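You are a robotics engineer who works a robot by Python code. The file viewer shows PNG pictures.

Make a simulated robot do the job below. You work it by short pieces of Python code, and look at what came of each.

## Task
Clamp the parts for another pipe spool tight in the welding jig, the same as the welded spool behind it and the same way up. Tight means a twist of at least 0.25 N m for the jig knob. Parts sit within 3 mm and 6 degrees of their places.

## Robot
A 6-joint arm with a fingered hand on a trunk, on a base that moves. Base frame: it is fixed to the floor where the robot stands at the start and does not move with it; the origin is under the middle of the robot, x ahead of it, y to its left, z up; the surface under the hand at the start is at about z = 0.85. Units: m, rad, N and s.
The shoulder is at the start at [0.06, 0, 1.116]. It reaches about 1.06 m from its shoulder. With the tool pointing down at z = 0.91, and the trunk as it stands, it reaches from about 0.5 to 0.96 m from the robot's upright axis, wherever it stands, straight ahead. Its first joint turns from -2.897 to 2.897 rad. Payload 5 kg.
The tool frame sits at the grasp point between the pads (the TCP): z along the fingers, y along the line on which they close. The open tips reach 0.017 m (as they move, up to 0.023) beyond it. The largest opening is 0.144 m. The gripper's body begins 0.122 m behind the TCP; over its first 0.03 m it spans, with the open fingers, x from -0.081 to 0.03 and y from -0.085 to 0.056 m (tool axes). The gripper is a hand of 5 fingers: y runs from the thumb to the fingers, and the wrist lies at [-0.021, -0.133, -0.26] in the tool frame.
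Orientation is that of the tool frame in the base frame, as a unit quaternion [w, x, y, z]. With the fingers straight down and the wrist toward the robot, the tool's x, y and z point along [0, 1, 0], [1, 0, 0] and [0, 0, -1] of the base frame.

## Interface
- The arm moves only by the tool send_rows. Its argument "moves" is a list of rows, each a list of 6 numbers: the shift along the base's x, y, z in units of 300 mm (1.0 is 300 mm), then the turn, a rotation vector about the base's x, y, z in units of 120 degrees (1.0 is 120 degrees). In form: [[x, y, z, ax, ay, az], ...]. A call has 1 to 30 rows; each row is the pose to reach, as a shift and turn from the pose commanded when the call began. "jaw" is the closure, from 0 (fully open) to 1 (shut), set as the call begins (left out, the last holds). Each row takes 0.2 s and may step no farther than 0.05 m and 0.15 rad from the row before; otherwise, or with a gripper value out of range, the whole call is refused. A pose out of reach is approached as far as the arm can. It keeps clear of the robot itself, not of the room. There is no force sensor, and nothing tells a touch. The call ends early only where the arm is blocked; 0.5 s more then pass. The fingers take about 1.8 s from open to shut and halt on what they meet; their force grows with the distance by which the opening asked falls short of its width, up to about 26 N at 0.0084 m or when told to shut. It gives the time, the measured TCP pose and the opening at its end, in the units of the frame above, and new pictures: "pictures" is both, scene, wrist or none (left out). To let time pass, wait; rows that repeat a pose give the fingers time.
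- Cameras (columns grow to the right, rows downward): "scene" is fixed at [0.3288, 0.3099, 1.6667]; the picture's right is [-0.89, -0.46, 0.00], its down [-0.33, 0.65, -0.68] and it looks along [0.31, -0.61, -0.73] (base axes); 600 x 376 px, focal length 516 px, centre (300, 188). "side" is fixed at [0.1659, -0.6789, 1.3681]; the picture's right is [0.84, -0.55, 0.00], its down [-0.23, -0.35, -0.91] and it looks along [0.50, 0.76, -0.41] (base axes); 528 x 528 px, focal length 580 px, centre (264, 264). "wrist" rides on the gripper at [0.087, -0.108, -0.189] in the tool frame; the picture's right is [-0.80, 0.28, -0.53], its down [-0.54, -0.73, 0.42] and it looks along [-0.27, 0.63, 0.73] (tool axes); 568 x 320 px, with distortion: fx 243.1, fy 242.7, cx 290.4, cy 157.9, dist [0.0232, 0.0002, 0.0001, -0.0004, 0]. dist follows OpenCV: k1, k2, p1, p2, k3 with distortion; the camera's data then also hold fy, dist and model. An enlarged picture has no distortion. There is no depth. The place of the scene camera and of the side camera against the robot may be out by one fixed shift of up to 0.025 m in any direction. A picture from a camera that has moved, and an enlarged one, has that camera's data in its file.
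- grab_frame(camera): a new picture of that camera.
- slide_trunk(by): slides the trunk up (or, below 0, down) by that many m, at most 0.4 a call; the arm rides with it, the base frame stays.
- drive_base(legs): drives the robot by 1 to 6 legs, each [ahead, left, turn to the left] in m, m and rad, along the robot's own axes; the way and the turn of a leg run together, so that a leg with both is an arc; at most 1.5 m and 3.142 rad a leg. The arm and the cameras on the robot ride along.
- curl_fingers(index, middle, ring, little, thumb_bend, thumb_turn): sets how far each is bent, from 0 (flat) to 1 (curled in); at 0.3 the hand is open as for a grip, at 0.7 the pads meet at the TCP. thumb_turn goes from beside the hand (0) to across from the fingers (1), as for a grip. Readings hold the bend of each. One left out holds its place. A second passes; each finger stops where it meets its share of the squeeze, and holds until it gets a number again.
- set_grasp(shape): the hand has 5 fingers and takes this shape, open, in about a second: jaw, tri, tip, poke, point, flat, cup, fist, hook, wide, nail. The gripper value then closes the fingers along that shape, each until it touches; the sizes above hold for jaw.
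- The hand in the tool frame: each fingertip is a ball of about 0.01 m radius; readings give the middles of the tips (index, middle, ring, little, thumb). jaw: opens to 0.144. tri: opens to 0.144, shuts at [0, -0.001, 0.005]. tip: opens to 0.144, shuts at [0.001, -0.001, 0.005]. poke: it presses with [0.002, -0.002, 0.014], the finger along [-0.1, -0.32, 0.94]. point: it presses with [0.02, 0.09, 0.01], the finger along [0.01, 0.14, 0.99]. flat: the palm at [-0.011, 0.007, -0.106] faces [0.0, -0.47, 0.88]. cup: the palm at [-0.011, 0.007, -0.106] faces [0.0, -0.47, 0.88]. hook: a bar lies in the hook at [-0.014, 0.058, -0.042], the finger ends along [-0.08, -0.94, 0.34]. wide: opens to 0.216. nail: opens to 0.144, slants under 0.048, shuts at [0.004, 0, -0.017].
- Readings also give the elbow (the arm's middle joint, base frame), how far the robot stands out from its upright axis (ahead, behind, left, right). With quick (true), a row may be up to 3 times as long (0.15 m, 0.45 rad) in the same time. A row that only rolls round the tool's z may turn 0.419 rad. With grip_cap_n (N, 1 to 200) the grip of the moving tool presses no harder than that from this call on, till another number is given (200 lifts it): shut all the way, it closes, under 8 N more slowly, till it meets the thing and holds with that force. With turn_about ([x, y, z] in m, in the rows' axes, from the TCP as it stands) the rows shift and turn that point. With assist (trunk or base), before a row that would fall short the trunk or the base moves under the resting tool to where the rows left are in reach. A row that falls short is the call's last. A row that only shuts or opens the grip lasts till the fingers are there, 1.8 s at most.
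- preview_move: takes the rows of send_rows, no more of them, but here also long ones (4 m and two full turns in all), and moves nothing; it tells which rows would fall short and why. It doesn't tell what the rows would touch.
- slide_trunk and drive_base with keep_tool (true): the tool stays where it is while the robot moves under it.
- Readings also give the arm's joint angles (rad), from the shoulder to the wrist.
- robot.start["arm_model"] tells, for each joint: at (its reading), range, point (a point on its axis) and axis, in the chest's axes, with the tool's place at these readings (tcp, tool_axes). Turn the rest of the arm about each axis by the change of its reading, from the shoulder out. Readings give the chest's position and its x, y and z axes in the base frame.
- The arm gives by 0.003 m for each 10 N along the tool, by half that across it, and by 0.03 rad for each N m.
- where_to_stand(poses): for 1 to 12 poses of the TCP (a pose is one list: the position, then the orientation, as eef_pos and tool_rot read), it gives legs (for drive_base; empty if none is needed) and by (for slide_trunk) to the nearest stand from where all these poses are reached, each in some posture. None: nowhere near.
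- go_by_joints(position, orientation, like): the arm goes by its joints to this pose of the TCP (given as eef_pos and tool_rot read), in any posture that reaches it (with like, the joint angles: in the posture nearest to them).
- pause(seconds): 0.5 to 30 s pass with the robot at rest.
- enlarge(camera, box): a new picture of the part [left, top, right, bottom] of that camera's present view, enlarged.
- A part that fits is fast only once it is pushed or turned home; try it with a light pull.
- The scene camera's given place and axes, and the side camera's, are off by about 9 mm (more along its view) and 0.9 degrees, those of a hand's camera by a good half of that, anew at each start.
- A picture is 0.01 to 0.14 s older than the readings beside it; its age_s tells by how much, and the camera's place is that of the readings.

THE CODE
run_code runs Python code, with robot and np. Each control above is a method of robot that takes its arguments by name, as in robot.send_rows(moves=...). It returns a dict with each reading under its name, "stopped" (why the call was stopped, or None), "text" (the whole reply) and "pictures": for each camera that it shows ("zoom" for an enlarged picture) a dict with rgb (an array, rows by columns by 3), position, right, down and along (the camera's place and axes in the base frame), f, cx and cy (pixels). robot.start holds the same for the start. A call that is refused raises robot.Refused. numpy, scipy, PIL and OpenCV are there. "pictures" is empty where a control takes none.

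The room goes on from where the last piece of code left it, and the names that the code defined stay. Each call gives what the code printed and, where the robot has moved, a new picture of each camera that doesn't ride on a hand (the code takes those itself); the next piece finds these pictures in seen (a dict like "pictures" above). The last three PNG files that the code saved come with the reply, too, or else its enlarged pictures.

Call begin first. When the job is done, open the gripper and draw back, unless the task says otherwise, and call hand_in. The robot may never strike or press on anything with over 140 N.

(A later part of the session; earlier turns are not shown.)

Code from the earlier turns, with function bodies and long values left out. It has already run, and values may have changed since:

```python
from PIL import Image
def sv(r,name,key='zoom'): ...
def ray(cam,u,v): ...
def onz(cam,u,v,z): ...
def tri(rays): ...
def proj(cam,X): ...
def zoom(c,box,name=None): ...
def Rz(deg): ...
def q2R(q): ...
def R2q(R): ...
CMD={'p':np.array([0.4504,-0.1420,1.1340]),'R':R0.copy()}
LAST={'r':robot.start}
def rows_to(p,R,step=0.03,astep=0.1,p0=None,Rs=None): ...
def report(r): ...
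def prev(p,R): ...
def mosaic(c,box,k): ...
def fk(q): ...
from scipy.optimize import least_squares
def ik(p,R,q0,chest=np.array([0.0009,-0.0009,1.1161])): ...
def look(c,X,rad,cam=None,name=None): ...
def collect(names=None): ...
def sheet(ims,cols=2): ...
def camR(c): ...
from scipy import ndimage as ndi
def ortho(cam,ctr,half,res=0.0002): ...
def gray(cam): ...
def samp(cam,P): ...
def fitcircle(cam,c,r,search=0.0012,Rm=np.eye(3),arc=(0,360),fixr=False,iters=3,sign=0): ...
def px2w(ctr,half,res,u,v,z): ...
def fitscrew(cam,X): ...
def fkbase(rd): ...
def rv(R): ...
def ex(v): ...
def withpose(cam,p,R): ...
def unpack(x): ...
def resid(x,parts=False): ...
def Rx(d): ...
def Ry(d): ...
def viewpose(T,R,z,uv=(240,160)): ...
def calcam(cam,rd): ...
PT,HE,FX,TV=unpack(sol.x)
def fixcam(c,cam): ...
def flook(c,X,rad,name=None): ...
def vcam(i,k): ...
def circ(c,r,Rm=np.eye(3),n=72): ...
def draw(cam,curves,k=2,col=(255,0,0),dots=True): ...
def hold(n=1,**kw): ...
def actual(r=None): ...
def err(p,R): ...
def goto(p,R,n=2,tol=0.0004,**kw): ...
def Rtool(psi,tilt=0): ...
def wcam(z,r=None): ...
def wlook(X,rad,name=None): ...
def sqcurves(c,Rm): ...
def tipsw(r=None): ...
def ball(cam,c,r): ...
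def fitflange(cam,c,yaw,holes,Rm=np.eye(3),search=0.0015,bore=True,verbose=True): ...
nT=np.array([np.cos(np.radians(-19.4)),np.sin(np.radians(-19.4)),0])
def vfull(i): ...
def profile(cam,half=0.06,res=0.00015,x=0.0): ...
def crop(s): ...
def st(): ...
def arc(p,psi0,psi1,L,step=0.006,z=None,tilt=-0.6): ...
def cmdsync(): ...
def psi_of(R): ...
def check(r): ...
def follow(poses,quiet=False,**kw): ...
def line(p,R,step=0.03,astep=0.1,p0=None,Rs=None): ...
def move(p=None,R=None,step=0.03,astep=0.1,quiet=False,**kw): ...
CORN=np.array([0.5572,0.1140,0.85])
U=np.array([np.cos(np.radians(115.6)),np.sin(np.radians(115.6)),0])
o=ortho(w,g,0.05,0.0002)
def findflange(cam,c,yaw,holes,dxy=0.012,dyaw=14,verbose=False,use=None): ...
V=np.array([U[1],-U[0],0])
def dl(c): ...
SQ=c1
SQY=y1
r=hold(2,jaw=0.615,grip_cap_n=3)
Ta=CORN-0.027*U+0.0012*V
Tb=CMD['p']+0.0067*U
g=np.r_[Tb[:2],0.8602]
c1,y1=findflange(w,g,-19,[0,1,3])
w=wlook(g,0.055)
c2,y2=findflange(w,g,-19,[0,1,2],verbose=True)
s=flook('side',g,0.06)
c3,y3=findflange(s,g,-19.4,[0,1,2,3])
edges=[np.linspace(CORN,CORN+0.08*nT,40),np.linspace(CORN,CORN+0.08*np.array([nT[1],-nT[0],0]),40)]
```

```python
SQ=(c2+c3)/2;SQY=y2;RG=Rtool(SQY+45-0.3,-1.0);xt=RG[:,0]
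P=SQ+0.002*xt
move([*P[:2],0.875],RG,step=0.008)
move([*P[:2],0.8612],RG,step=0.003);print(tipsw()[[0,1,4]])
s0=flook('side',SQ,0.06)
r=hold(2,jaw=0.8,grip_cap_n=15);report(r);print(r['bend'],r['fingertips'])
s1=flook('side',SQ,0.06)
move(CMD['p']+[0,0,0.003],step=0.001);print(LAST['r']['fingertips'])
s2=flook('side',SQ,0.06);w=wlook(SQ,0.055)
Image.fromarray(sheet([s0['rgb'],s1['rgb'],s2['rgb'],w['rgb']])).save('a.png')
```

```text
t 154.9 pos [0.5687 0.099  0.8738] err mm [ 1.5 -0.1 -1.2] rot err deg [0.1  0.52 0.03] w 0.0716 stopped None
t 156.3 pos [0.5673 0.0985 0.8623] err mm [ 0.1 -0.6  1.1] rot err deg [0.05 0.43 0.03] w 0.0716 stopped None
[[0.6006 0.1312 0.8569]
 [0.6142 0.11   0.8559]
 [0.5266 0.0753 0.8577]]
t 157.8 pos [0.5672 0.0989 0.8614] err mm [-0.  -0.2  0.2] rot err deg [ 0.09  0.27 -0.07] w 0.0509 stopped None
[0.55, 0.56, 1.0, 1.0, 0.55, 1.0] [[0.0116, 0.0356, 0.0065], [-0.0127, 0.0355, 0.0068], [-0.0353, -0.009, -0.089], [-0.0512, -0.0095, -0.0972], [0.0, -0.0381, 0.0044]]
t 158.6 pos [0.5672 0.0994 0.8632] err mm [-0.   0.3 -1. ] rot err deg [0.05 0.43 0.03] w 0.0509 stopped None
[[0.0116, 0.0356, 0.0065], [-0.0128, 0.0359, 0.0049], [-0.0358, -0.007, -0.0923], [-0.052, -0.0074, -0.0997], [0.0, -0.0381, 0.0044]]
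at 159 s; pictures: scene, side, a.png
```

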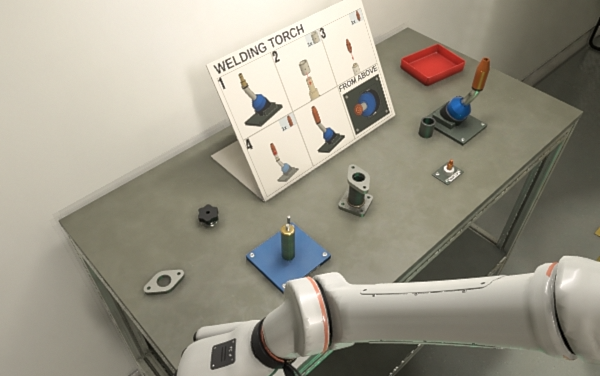

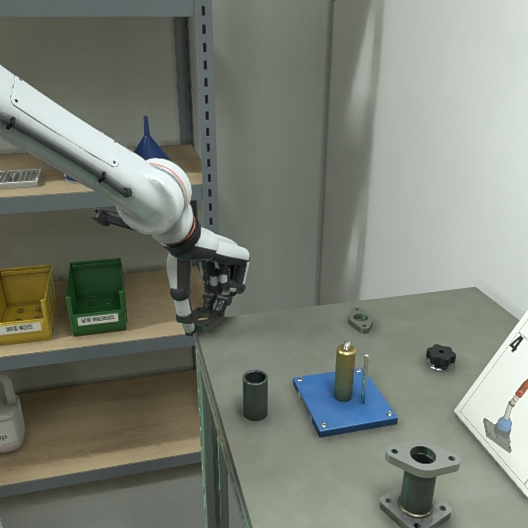

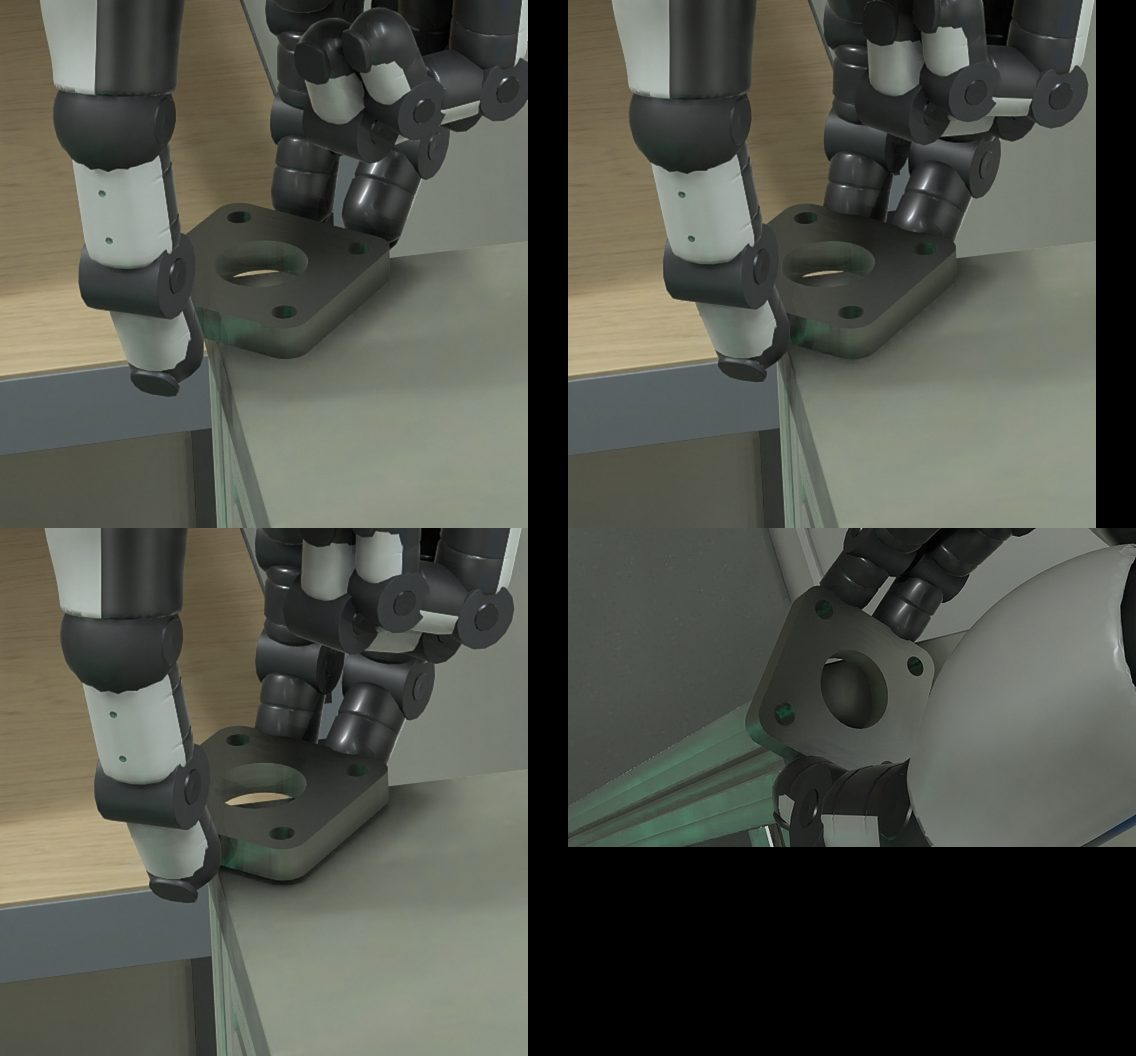

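```python
def fit6(views,c,Rm,search=0.001,iters=3,verbose=True,prior=None):
    """views: [(cam,[features],weight)], feature None=bore, k=hole index. returns top centre and rotation"""
    c=np.array(c,float)
    for it in range(iters):
        ob=[]
        for cam,fs,wt in views:
            for k in fs:
                l=np.zeros(3) if k is None else Rz(90*k)@[0.029,0,0]
                cc,r,e=fitcircle(cam,c+Rm@l,0.0135 if k is None else 0.00363,search=search,Rm=Rm,sign=1)
                ob.append((cam,l,proj(cam,cc)[0],wt,k,r,e))
        def f(x):
            R=ex(x[3:])@Rm;o=[]
            for cam,l,uv,wt,k,r,e in ob:
                X=c+x[:3]+R@l;o+=list((proj(cam,X)[0]-uv)*((X-cam['position'])@cam['along'])/cam['f']*1000*wt)
            if prior is not None: o+=list((R[:2,2])*prior)
            return np.array(o)
        s=least_squares(f,np.zeros(6),x_scale=[.001]*3+[.03]*3,loss='soft_l1',f_scale=0.1);c=c+s.x[:3];Rm=ex(s.x[3:])@Rm
    if verbose: print('   fit res mm',np.round(s.fun,2),[(o[4],float(round(o[5]*2000,1))) for o in ob])
    return c,Rm
def tilt(Rm): return np.round(np.degrees([Rm[0,2],Rm[1,2]]),2),round(float(np.degrees(np.arctan2(Rm[1,0],Rm[0,0]))),2)
c,y=findflange(w,SQ+[0,0,0.002],SQY,[0,1,2]);Rm=Rz(y)
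for i in range(3):
    w=wlook(SQ,0.05);c,Rm=fit6([(w,[None,0,1,2],1)],c,Rm);p,R=actual();print(c,tilt(Rm),'in tool',R.T@(c-p)*1000,LAST['r']['width'])
    LAST['r']=robot.pause(seconds=2)
```

```text
fit res mm [ 0.01  0.01 -0.   -0.    0.    0.   -0.   -0.  ] [(None, 27.0), (0, 7.3), (1, 7.3), (2, 7.3)]
[0.5671 0.0974 0.863 ] (array([0.09, 0.51]), -15.59) in tool [-1.6877 -1.4089  0.3789] 0.0509
   fit res mm [ 0.    0.01 -0.   -0.   -0.   -0.   -0.   -0.  ] [(None, 27.0), (0, 7.3), (1, 7.3), (2, 7.3)]
[0.5671 0.0973 0.8629] (array([0.09, 0.54]), -15.6) in tool [-1.6882 -1.4117  0.3783] 0.0509
   fit res mm [ 0.01  0.   -0.   -0.    0.    0.   -0.   -0.  ] [(None, 27.0), (0, 7.3), (1, 7.3), (2, 7.3)]
[0.5671 0.0974 0.8629] (array([0.09, 0.55]), -15.61) in tool [-1.7086 -1.3732  0.4338] 0.0509
at 165 s; pictures: scene, side, 305_zoom.png, 307_zoom.png, 309_zoom.png
```

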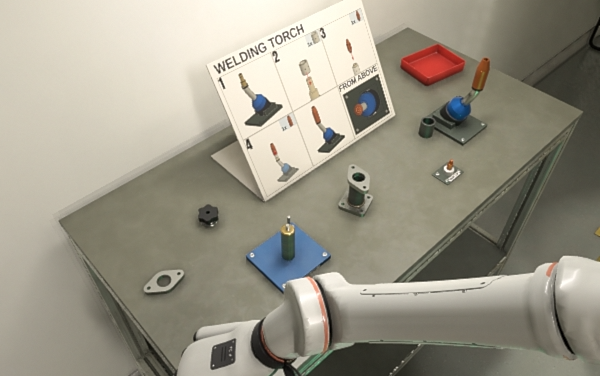

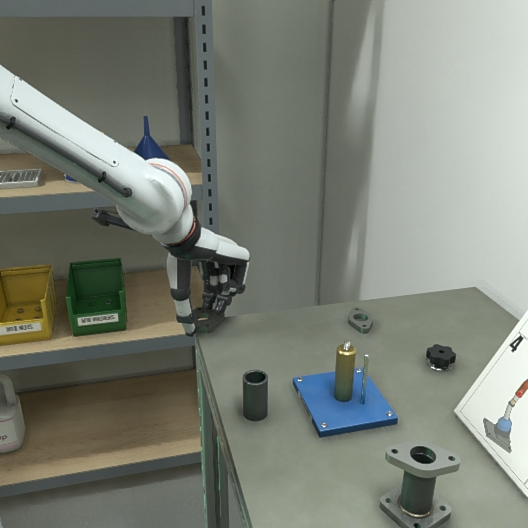

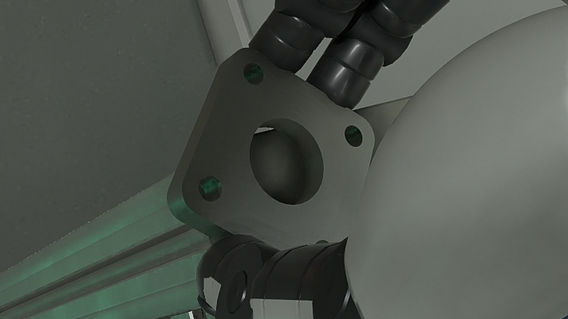

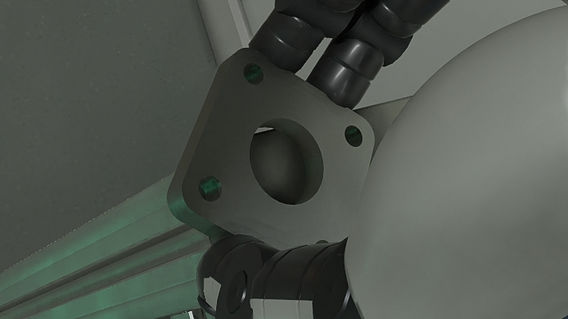

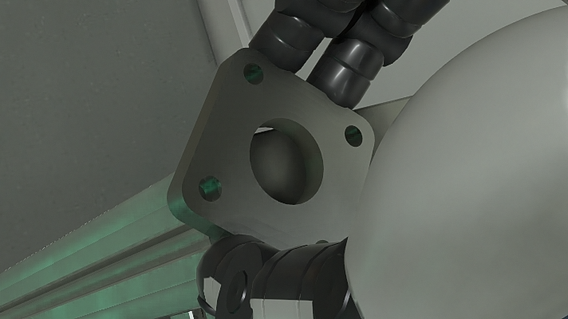

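```python
p,R=actual();HP=R.T@(c-p);HR=R.T@Rm   # flange in tool
JC=np.array([0.6241,-0.2060,0.862]);PINA=-64.5;PIN=JC+Rz(PINA)@[0.029,0,0]
def toolfor(c,Rm): 
    R=Rm@HR.T;return np.array(c)-R@HP,R
move(CMD['p']+[0,0,0.022],step=0.004,quiet=True)
move([0.60,0.02,0.90],step=0.012)
pT,RT=toolfor([*JC[:2],0.995],Rz(PINA+90))
move([0.615,-0.08,0.99],Rtool(50,-1),step=0.015,astep=0.06)
move(pT,RT,step=0.015,astep=0.06)
pT,RT=toolfor([*JC[:2],0.966],Rz(PINA+90));move(pT,RT,step=0.008)
def held():
    p,R=actual();return p+R@HP,R@HR
c,Rm=held()
w=wlook(c,0.05);s=flook('side',c-[0,0,0.01],0.06);sc_=flook('scene',c-[0,0,0.01],0.06)
jig=[circ([*JC[:2],0.939],0.0128,n=36),circ([*PIN[:2],0.939],0.003,n=12)]
Image.fromarray(sheet([draw(v,sqcurves(c,Rm)+jig,1) for v in(w,s,sc_)])).save('a.png')
```

```text
t 168.2 pos [0.6007 0.0192 0.8993] err mm [ 0.7 -0.8 -0.7] rot err deg [0.2  0.47 0.03] w 0.0508 stopped None
t 171.4 pos [ 0.6149 -0.0796  0.9886] err mm [-0.1  0.4 -1.4] rot err deg [0.12 0.07 0.02] w 0.0509 stopped None
t 173.7 pos [ 0.624  -0.2046  0.9963] err mm [ 1.  -0.4  0.8] rot err deg [ 0.35  0.16 -0.03] w 0.0501 stopped None
t 174.9 pos [ 0.6229 -0.204   0.9653] err mm [-0.1  0.2 -1.2] rot err deg [-0.01  0.1  -0.03] w 0.0501 stopped None
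at 175 s; pictures: scene, side, a.png
```

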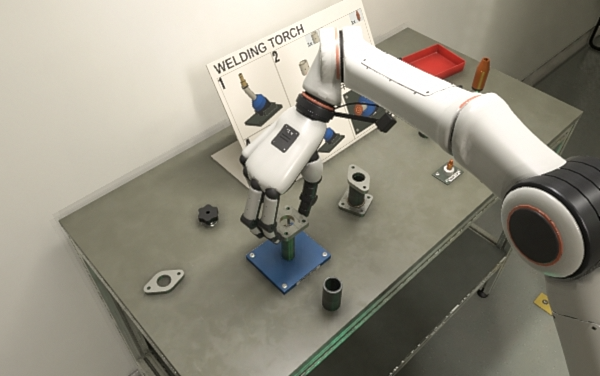

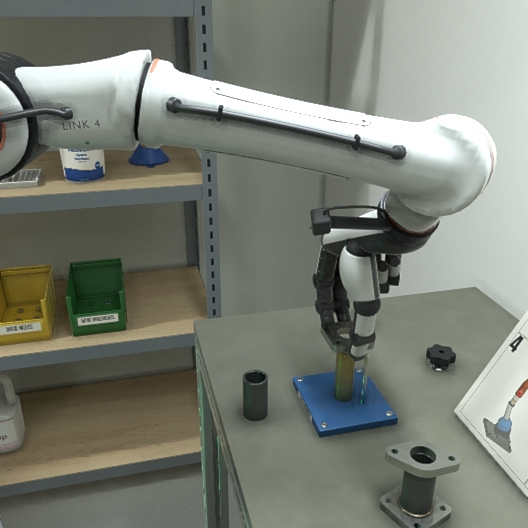

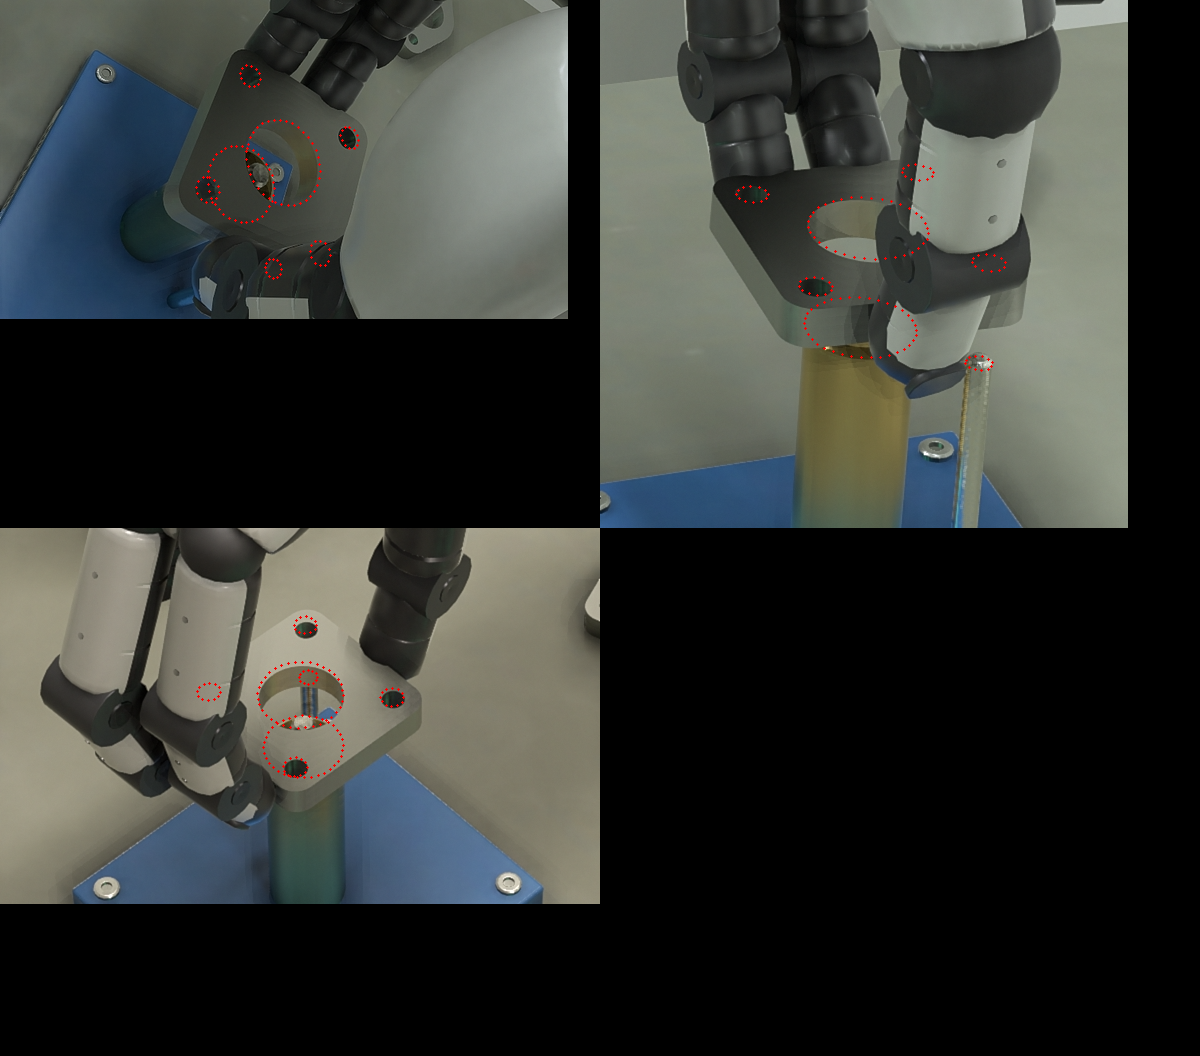

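```python
cw,Rw=fit6([(w,[None,0,1,2],1)],c,Rm,search=0.0015);print('wrist',cw-JC,tilt(Rw))
cf,Rf_=fit6([(s,[1,2],1),(sc_,[None,1,2,3],1)],cw,Rw,search=0.0015);print('fixed',cf-JC,tilt(Rf_))
p,R=actual();print(R.T@(cw-p)*1000,HP*1000,np.degrees(rv(R.T@Rw@HR.T)))
```

```text
fit res mm [-0.32 -0.03  0.05  0.02 -0.01 -0.01  0.07  0.02] [(None, 26.7), (0, 7.3), (1, 7.0), (2, 6.5)]
wrist [0.001  0.0008 0.1009] (array([ 0.52, -2.44]), 25.46)
   fit res mm [-0.03  0.07 -0.33  0.03 -0.01 -0.01 -0.01 -0.11 -0.04 -0.05 -0.03  0.  ] [(1, 5.4), (2, 7.3), (None, 26.9), (1, 7.2), (2, 7.2), (3, 7.1)]
fixed [0.     0.0006 0.1024] (array([ 1.62, -1.23]), 25.57)
[-2.0405 -0.7077  2.8287] [-1.6738 -1.3536  0.4342] [-2.1592  1.3421 -0.0113]
at 175 s; pictures: none, as the robot has not moved
```

```python
def rim(c,r,z,n,inward=False):
    th=np.arange(n)*2*np.pi/n;N=np.stack([np.cos(th),np.sin(th),0*th],1);return np.array([c[0],c[1],z])+r*N,(-N if inward else N)
def hull(circles,z,ds=0.0012):
    P=np.vstack([rim(c,r,0,360)[0][:,:2] for c,r in circles]);from scipy.spatial import ConvexHull
    Q=P[ConvexHull(P).vertices];Q=np.vstack([Q,Q[:1]]);s=np.r_[0,np.cumsum(np.linalg.norm(np.diff(Q,axis=0),axis=1))]
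    t=np.arange(0,s[-1],ds);X=np.stack([np.interp(t,s,Q[:,0]),np.interp(t,s,Q[:,1])],1);T=np.roll(X,-1,0)-np.roll(X,1,0);T/=np.linalg.norm(T,axis=1)[:,None]
    return np.c_[X,np.full(len(X),z)],np.c_[T[:,1],-T[:,0],0*t]
def mkmodel(parts):
    return np.vstack([p[0][0] for p in parts]),np.vstack([p[0][1] for p in parts]),np.concatenate([np.full(len(p[0][0]),p[1]) for p in parts])
def sqmodel(rc=0.008,half=0.029):
    cs=[((Rz(90*k)@[(half-rc)*2**.5,0,0])[:2],rc) for k in range(4)]
    return mkmodel([(hull(cs,0),0),(hull(cs,-0.01),1),(rim([0,0],0.0135,0,70,True),0)]+[(rim((Rz(90*k)@[0.029,0,0])[:2],0.00363,0,24,True),0) for k in range(4)])
def lg(cam):
    if '_l' not in cam:
        I=np.log(ndi.gaussian_filter(cam['rgb'].astype(float),(0.9,0.9,0))+12)
        cam['_l']=(np.stack([ndi.sobel(I[...,c],1) for c in range(3)],-1)/8,np.stack([ndi.sobel(I[...,c],0) for c in range(3)],-1)/8)
    return cam['_l']
def edgeobs(cam,model,c,Rm,search):
    X,N,kind=model;Xw=c+X@Rm.T;Nw=N@Rm.T;v=cam['position']-Xw
    vis=(kind==0)|((Nw*v).sum(1)>0.15*np.linalg.norm(v,axis=1))
    Tw=np.cross(Rm[:,2],Nw);uv=proj(cam,Xw);t=proj(cam,Xw+1e-4*Tw)-uv;t/=np.linalg.norm(t,axis=1)[:,None];n=np.c_[t[:,1],-t[:,0]]
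    sc=((Xw-cam['position'])@cam['along']).mean()/cam['f'];s=np.arange(-search/sc,search/sc+.01,0.25)
    Q=uv[:,None,:]+n[:,None,:]*s[None,:,None];gx,gy=lg(cam)
    f=lambda A:np.stack([ndi.map_coordinates(A[...,k],[Q[...,1],Q[...,0]],order=1) for k in range(3)],-1)
    GX,GY=f(gx),f(gy);gn=np.linalg.norm(GX*n[:,None,0,None]+GY*n[:,None,1,None],axis=2);gt=np.linalg.norm(GX*t[:,None,0,None]+GY*t[:,None,1,None],axis=2)
    k=(gn-gt).argmax(1);i=np.arange(len(k));ok=vis&(gn[i,k]>0.035)&(gt[i,k]<0.35*gn[i,k])&(k>0)&(k<len(s)-1)
    return X[ok],Q[i,k][ok],n[ok],sc
def track(cams,model,c,Rm,searches=(0.002,0.0012,0.0008,0.0006),level=False,verbose=True):
    c=np.array(c,float)
    for se in searches:
        ob=[(cam,)+edgeobs(cam,model,c,Rm,se) for cam in cams]
        def f(x):
            R=ex(x[3:])@Rm;o=[((proj(cam,c+x[:3]+X@R.T)-q)*n).sum(1)*sc*1000 for cam,X,q,n,sc in ob]
            if level: o.append(R[:2,2]*300)
            return np.concatenate(o+[x[3:]*1.0])
        s=least_squares(f,np.zeros(6),x_scale=[.001]*3+[.03]*3,loss='cauchy',f_scale=max(0.08,se*150));c=c+s.x[:3];Rm=ex(s.x[3:])@Rm
    if verbose: print('   n',[len(o[1]) for o in ob],'med res',round(float(np.median(np.abs(s.fun))),3))
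    return c,Rm
def show(cam,model,c,Rm,k=1,extra=[]):
    X,N,kind=model;Xw=c+X@Rm.T;vis=(kind==0)|(((N@Rm.T)*(cam['position']-Xw)).sum(1)>0)
    return draw(cam,[Xw[vis][::2]]+extra,k)
# check the outline on an early clear view
for rc,half in[(0.007,0.029),(0.008,0.029),(0.009,0.029),(0.008,0.0285),(0.008,0.0295)]:
    cc,RR=track([vcam(i,'sq') for i in(5,6,8,9)],sqmodel(rc,half),PT['sq0'],Rz(10.17));print(rc,half,cc,tilt(RR))
MSQ=sqmodel()
cw,Rw=track([w],MSQ,cw,Rw);print('wrist',cw-JC,tilt(Rw))
cf,Rf_=track([s,sc_],MSQ,cf,Rf_);print('fixed',cf-JC,tilt(Rf_))
Image.fromarray(sheet([show(w,MSQ,cw,Rw,2),show(sc_,MSQ,cf,Rf_,2)],1)).save('a.png');Image.fromarray(show(s,MSQ,cf,Rf_,2)).save('b.png')
```

```text
n [401, 428, 401, 400] med res 0.093
0.007 0.029 [ 0.9097 -0.1336  0.8603] (array([-0.1 ,  0.11]), 10.13)
   n [399, 426, 399, 398] med res 0.099
0.008 0.029 [ 0.9096 -0.1335  0.8603] (array([-0.13,  0.16]), 10.1)
   n [379, 394, 370, 366] med res 0.099
0.009 0.029 [ 0.9096 -0.1335  0.8603] (array([-0.14,  0.12]), 10.13)
   n [335, 324, 321, 294] med res 0.174
0.008 0.0285 [ 0.9091 -0.1332  0.8609] (array([-0.85,  0.95]), 10.03)
   n [404, 435, 401, 376] med res 0.148
0.008 0.0295 [ 0.9101 -0.1339  0.8596] (array([ 0.51, -0.54]), 10.23)
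   n [288] med res 0.074
wrist [-0.      0.0002  0.1029] (array([ 1.56, -1.37]), 25.65)
   n [249, 277] med res 0.146
fixed [0.0001 0.0006 0.1023] (array([ 1.77, -1.22]), 25.8)
at 175 s; pictures: a.png, b.png
```

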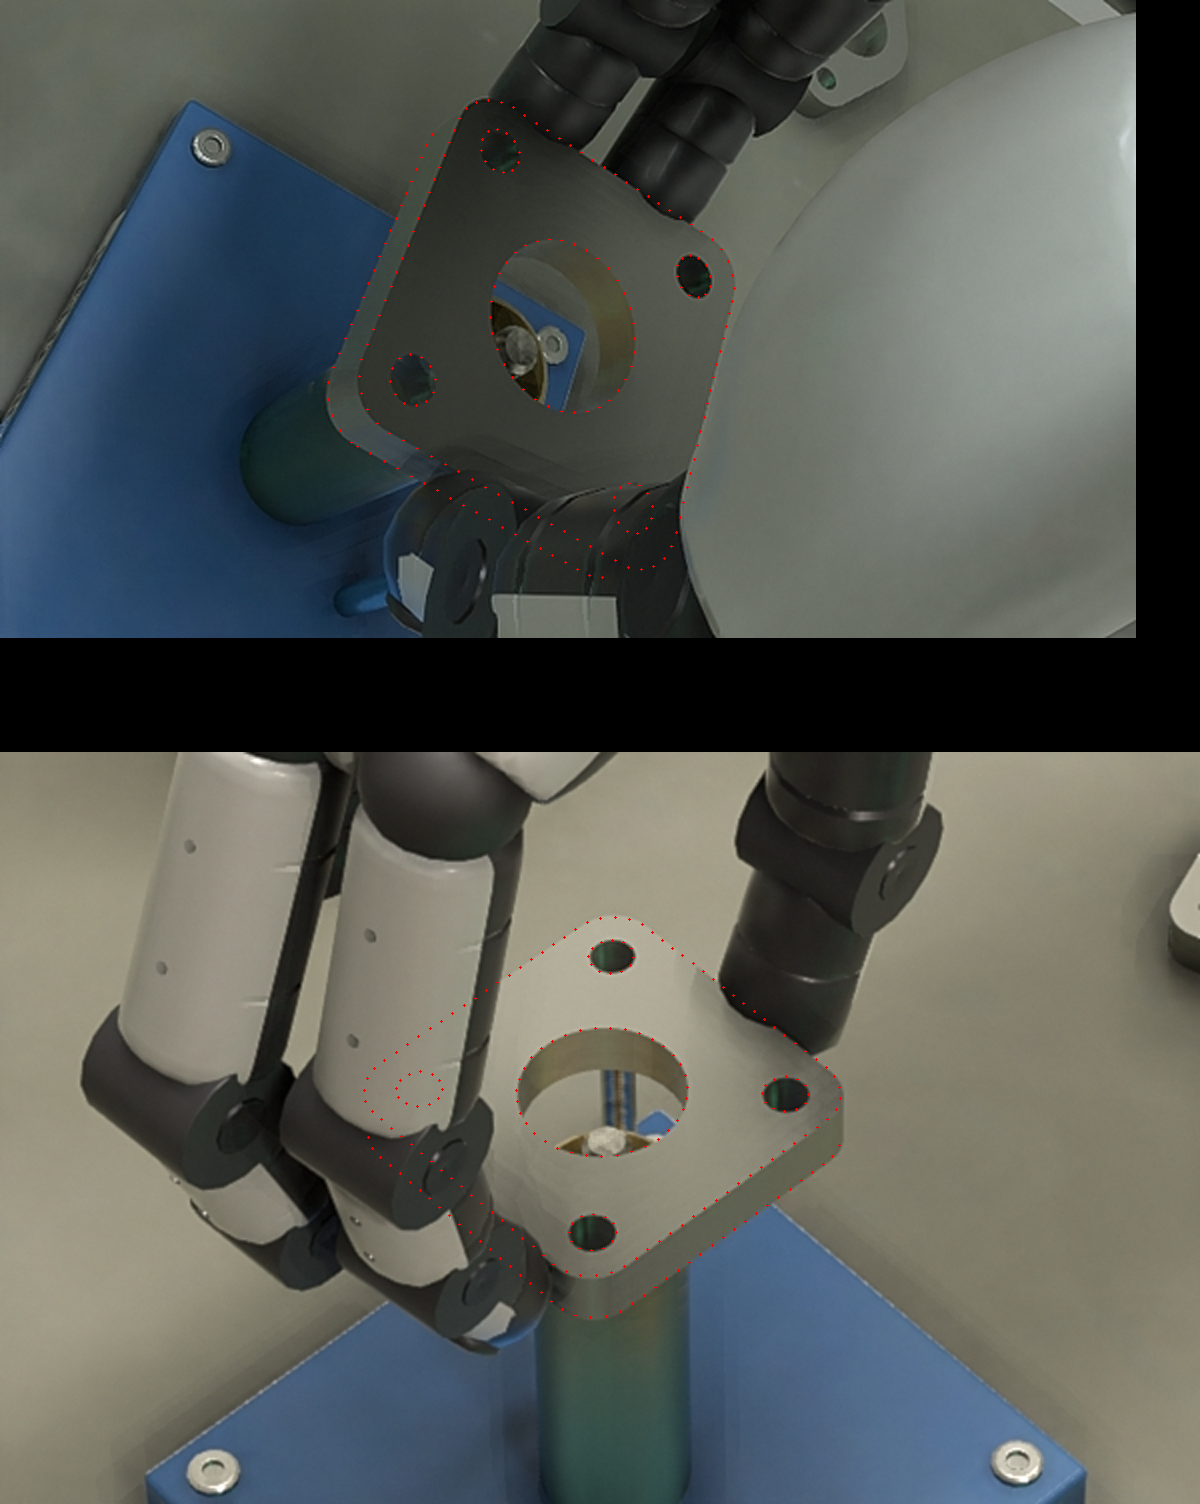

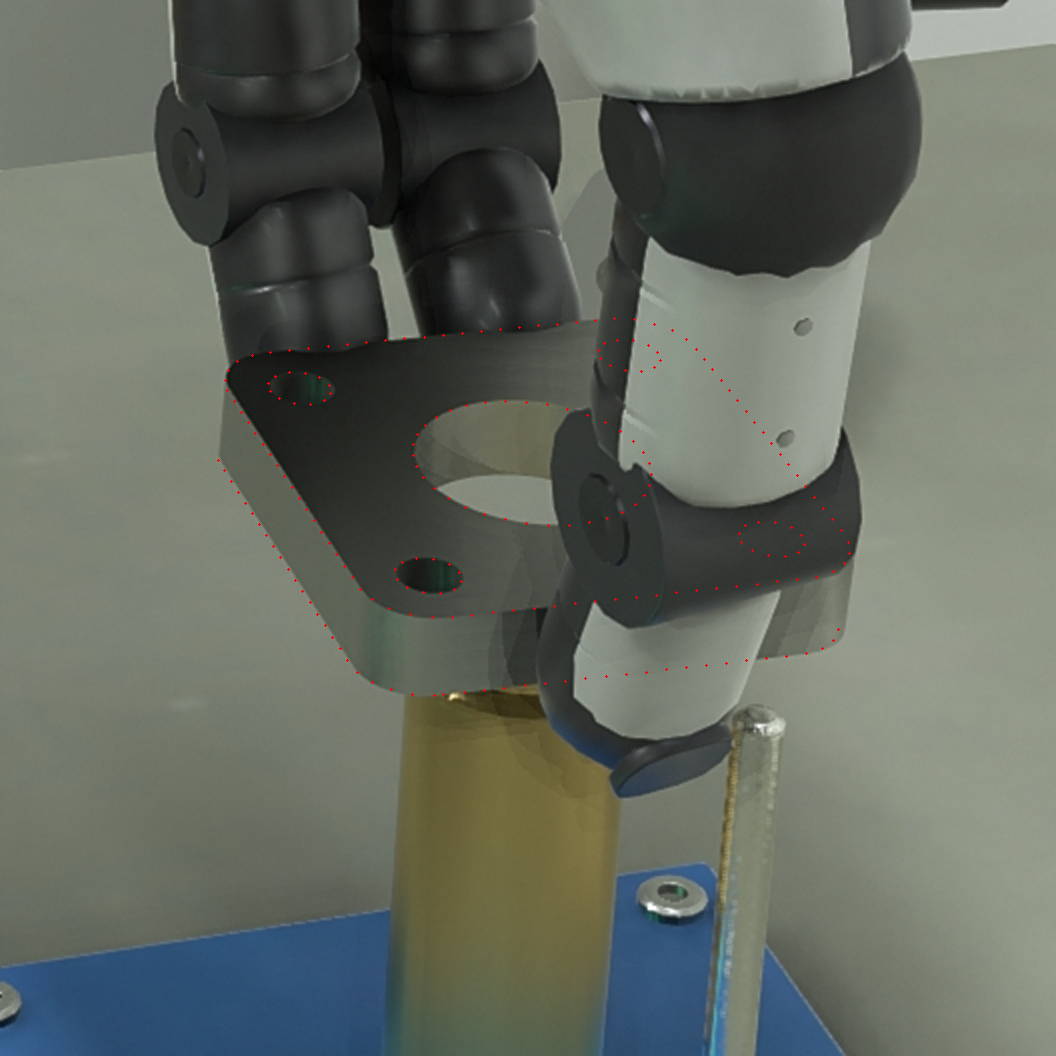

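```python
def correct(c,Rm,ct,Rt,step=0.004,astep=0.03,quiet=True):
    dR=Rt@Rm.T;pa,Ra=actual()
    newp=np.array(ct)+dR@(pa-c)
    return move(CMD['p']+newp-pa,dR@CMD['R'],step=step,astep=astep,quiet=quiet)
def measure(model,c,Rm,name='a.png',rad=0.05,cams=('side','scene'),**kw):
    w=wlook(c,rad);fx=[flook(k,c-[0,0,0.01],0.06) for k in cams]
    cw,Rw=track([w],model,c,Rm,**kw);print('wrist',np.round((cw-JC)*1000,2),tilt(Rw))
    cf,Rf=track(fx,model,cw,Rw,**kw);print('fixed',np.round((cf-JC)*1000,2),tilt(Rf))
    Image.fromarray(sheet([show(w,model,cw,Rw)]+[show(v,model,cf,Rf) for v in fx])).save(name)
    global HP,HR
    p,R=actual();HP=R.T@(cw-p);HR=R.T@Rw;print('in tool',np.round(HP*1000,2),np.round(np.degrees(HR[:2,2]),2),'w',LAST['r']['width'])
    return 0.3*cw+0.7*cf,ex(0.5*rv(Rw@Rf.T))@Rf
RF=Rz(PINA+90)
c=0.3*cw+0.7*cf;Rm=ex(0.5*rv(Rw@Rf_.T))@Rf_
correct(c,Rm,[*JC[:2],0.9545],RF)
c,Rm=measure(MSQ,[*JC[:2],0.9545],RF)
```

```text
Traceback (most recent call last):
  File "code45", line 17, in <module>
    c,Rm=measure(MSQ,[*JC[:2],0.9545],RF)
         ~~~~~~~^^^^^^^^^^^^^^^^^^^^^^^^^
  File "code45", line 7, in measure
    w=wlook(c,rad);fx=[flook(k,c-[0,0,0.01],0.06) for k in cams]
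                               ~^~~~~~~~~~~
TypeError: unsupported operand type(s) for -: 'list' and 'list'
at 176 s; pictures: scene, side, 322_zoom.png
```

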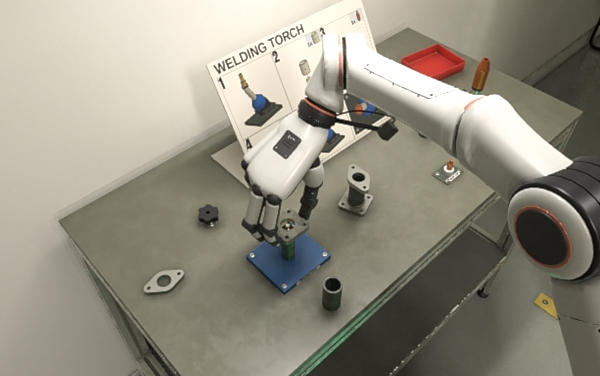

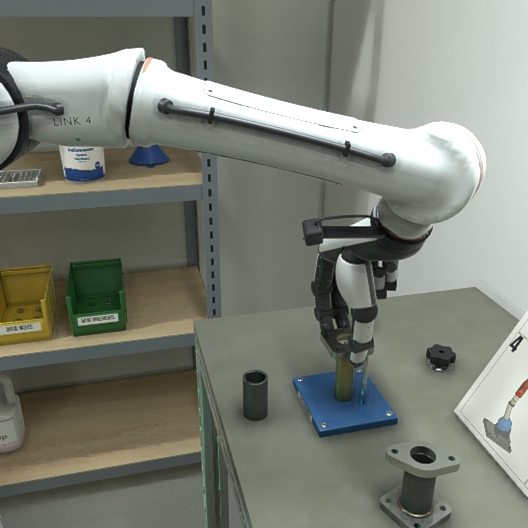

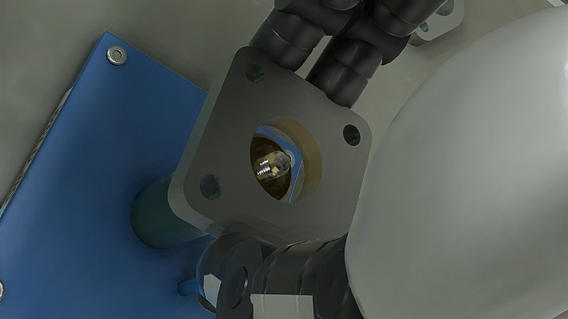

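```python
c,Rm=measure(MSQ,np.r_[JC[:2],0.9545],RF)
```

```text
n [283] med res 0.056
wrist [-0.14 -0.04 94.46] (array([ 0.24, -0.27]), 25.66)
   n [241, 269] med res 0.132
fixed [-0.44  0.18 93.06] (array([ 0.26, -0.09]), 25.69)
in tool [-1.21 -1.61  0.75] [-1.46  0.18] w 0.0501
at 176 s; pictures: a.png
```

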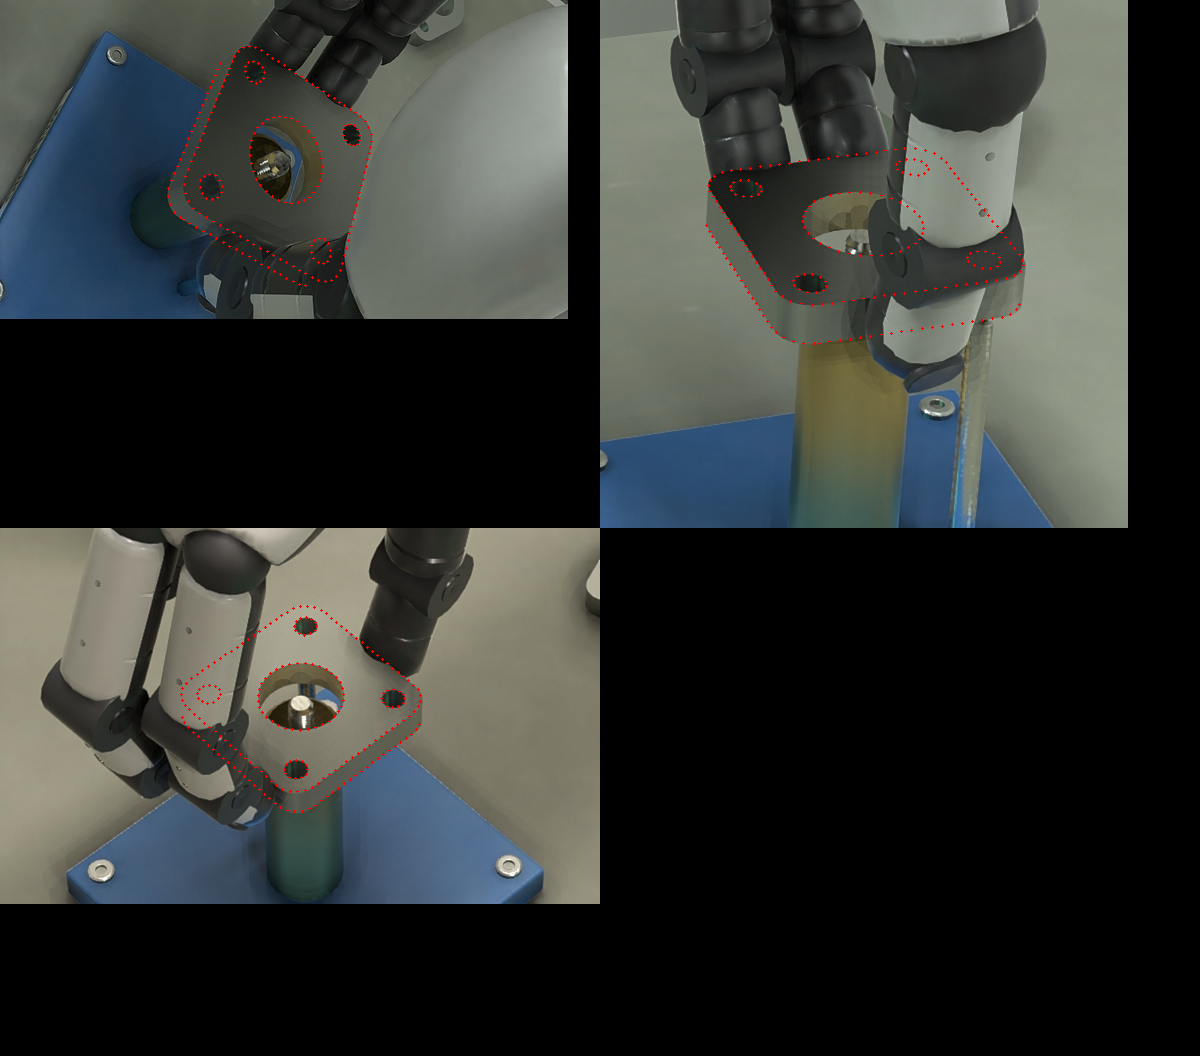

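```python
correct(c,Rm,[*JC[:2],0.9462],RF,step=0.0015,quiet=False)
c,Rm=measure(MSQ,np.r_[JC[:2],0.9462],RF)
```

```text
t 177.4 pos [ 0.6232 -0.2051  0.9447] err mm [-0.  -0.4 -2.4] rot err deg [-0.08  0.43  0.33] w 0.0502 stopped None
   n [315] med res 0.066
wrist [ 0.14 -1.02 82.79] (array([0.04, 0.16]), 25.44)
   n [240, 266] med res 0.133
fixed [-0.13 -0.29 82.85] (array([0.25, 0.2 ]), 25.61)
in tool [-1.2  -1.52  1.01] [-1.37  0.18] w 0.0502
at 177 s; pictures: scene, side, a.png
```

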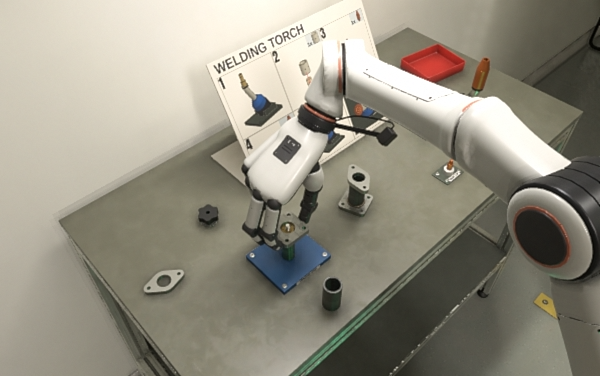

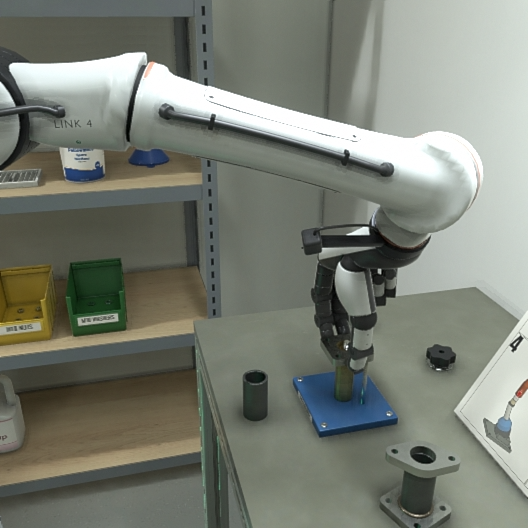

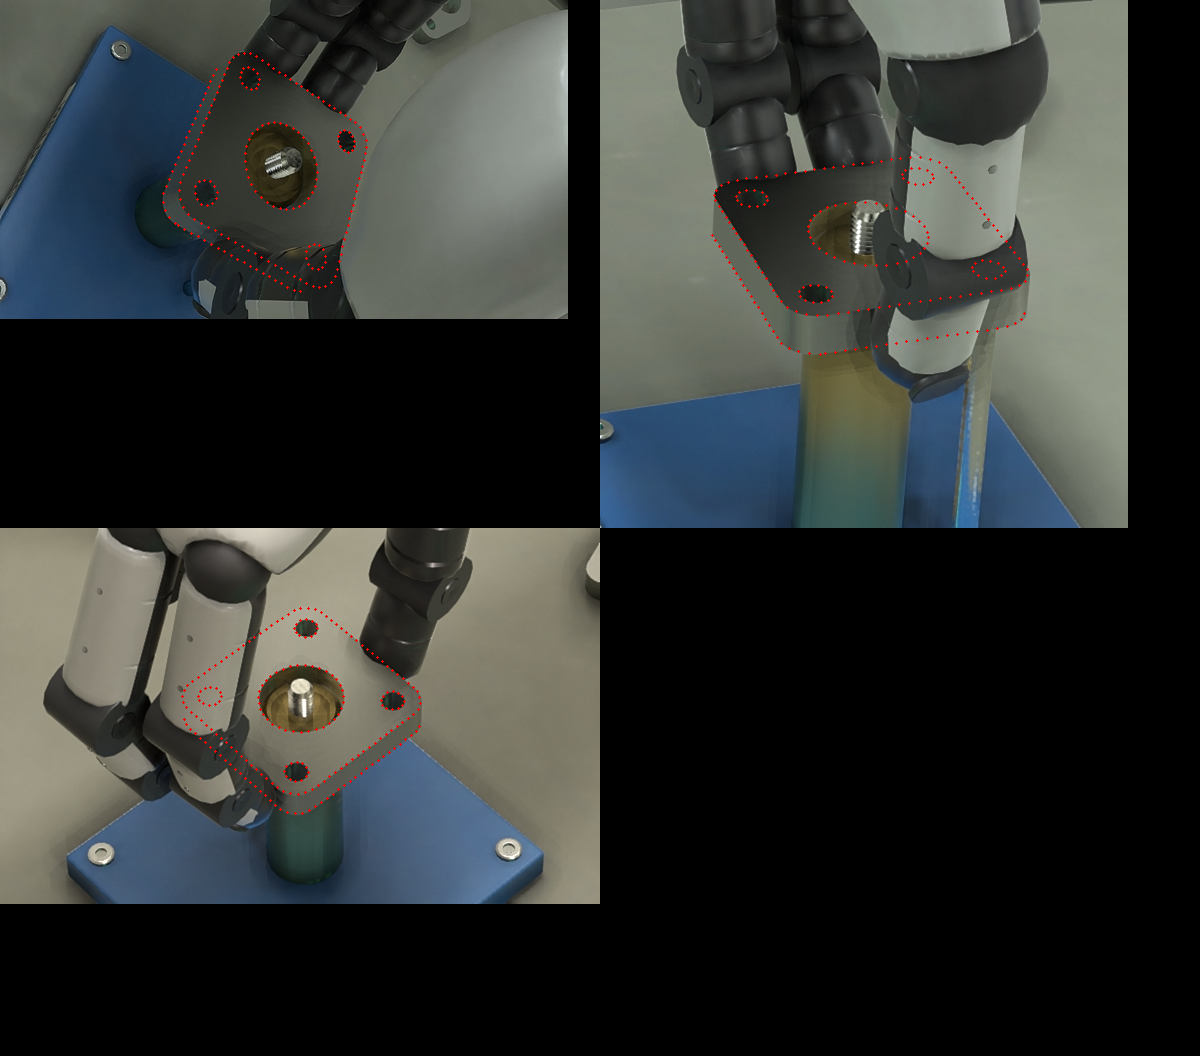

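```python
for z in [0.932,0.915,0.898,0.886]:
    correct(c,Rm,[*JC[:2],z],RF,step=0.003,quiet=False)
    c,Rm=measure(MSQ,np.r_[JC[:2],z],RF,verbose=False)
    if abs(c[2]-z)>0.0025 or np.abs(Rm[:2,2]).max()>0.03: print('check!');break
```

```text
t 178.7 pos [ 0.6242 -0.205   0.9343] err mm [ 0.9 -0.8 -0. ] rot err deg [0.02 0.17 0.36] w 0.0501 stopped None
wrist [ 0.4  -0.41 72.36] (array([-0.23, -0.13]), 25.36)
fixed [ 0.04  0.16 71.43] (array([-0.38,  0.07]), 25.41)
in tool [-1.1  -1.72  0.68] [-1.44  0.28] w 0.0501
t 180.6 pos [ 0.6233 -0.2045  0.9151] err mm [ 0.1 -0.3 -0.5] rot err deg [ 0.07 -0.02  0.13] w 0.0501 stopped None
wrist [ 0.04  0.55 51.8 ] (array([ 0.01, -0.41]), 25.54)
fixed [-0.28  0.65 51.66] (array([-0.46,  0.2 ]), 25.32)
in tool [-1.25 -1.74  1.2 ] [-1.67  0.11] w 0.0501
t 182.0 pos [ 0.623  -0.2041  0.8993] err mm [-0.3  0.7 -0.6] rot err deg [-0.12  0.03  0.06] w 0.0501 stopped None
wrist [-0.3  -0.88 37.59] (array([0.06, 0.29]), 24.91)
fixed [ 0.32  0.27 36.43] (array([0.45, 0.08]), 25.24)
in tool [-0.75 -2.24  0.2 ] [-1.09  0.37] w 0.0501
t 183.5 pos [ 0.623  -0.2051  0.885 ] err mm [-0.2 -0.3 -2.1] rot err deg [0.03 0.23 0.11] w 0.051 stopped None
wrist [ 0.   -0.56 23.72] (array([-0.2 , -0.42]), 25.83)
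fixed [ 0.07 -0.29 23.73] (array([ 0.12, -0.21]), 26.0)
in tool [-1.39 -1.91  0.7 ] [-1.25 -0.08] w 0.051
at 183 s; pictures: scene, side, a.png
```

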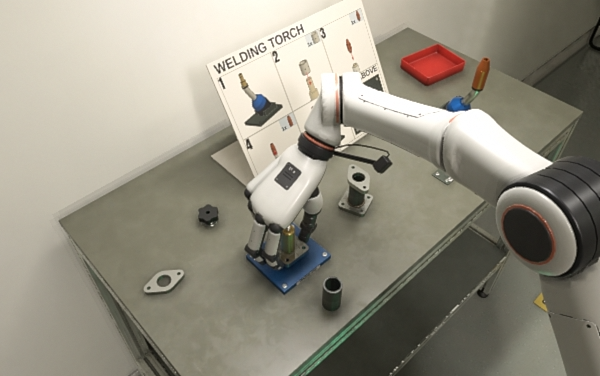

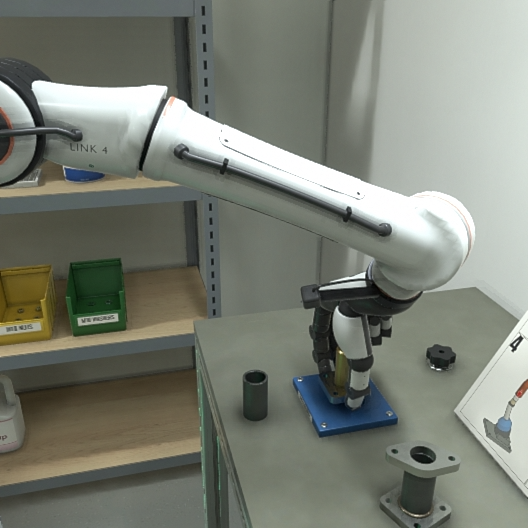

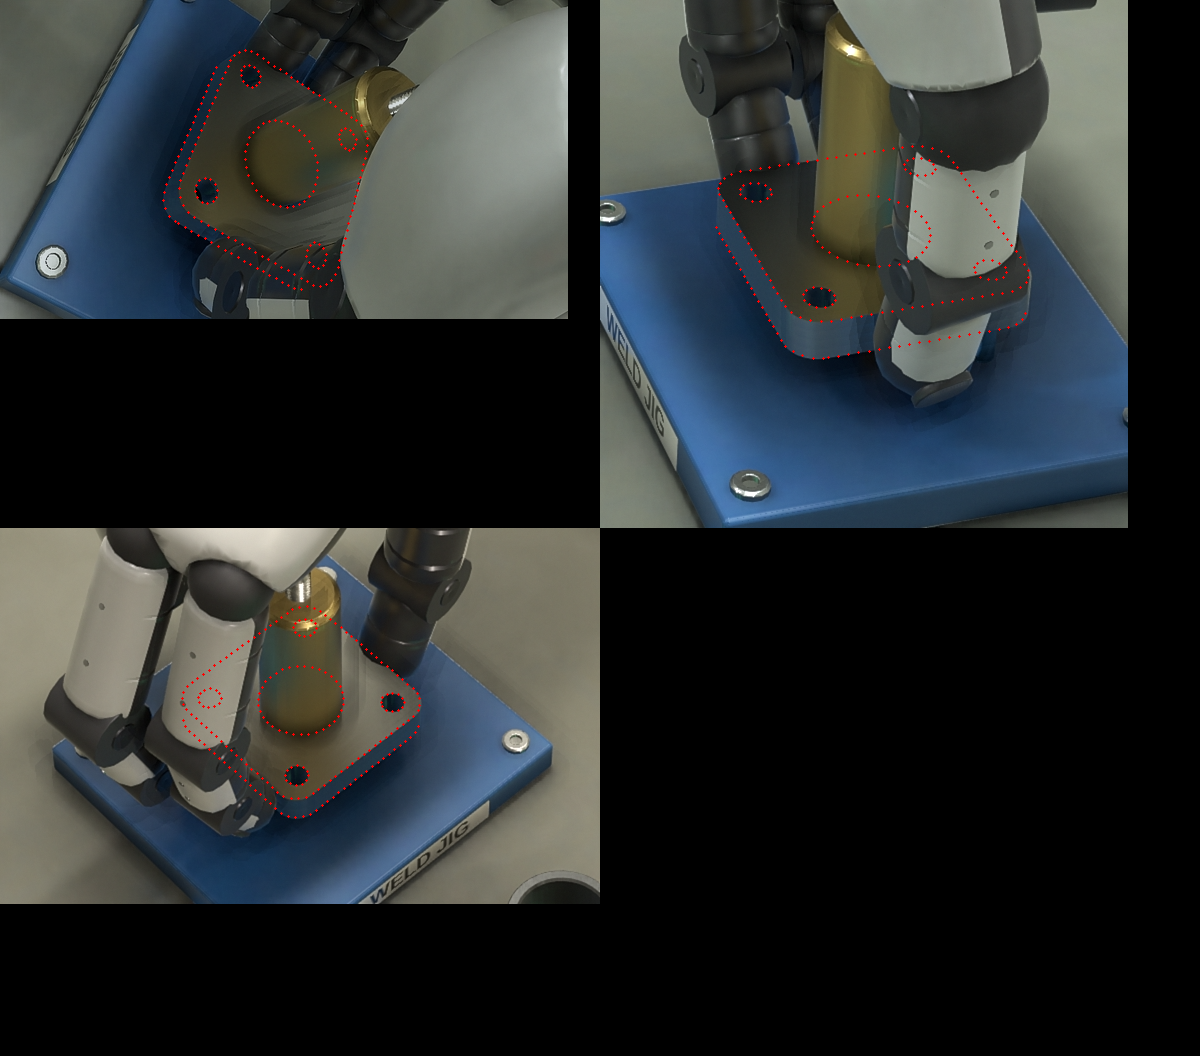

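```python
move(CMD['p']+[0,0,-0.0055],step=0.002)
r=hold(2,jaw=0.61);print(r['width'])
r=hold(2,jaw=0.5);print(r['width'])
move(CMD['p']+[0,0,0.03],step=0.006,quiet=True)
move(CMD['p']+[0,0,0.08],step=0.015)
c,Rm=measure(MSQ,np.r_[JC[:2],0.872],RF)
```

```text
t 184.4 pos [ 0.6234 -0.2055  0.8811] err mm [ 0.2 -0.7 -0.5] rot err deg [0.01 0.12 0.11] w 0.051 stopped None
0.0565
0.071
t 189.5 pos [ 0.6224 -0.2056  0.9924] err mm [-0.8 -0.8  0.8] rot err deg [-0.1   0.13  0.11] w 0.0711 stopped None
   n [318] med res 0.053
wrist [-1.08 -0.05 11.67] (array([0.17, 0.01]), 25.53)
   n [345, 347] med res 0.121
fixed [-0.37  0.25 10.08] (array([-0.34, -0.08]), 25.49)
in tool [  2.42  -2.2  118.85] [-1.53  0.42] w 0.0711
at 189 s; pictures: scene, side, a.png
```

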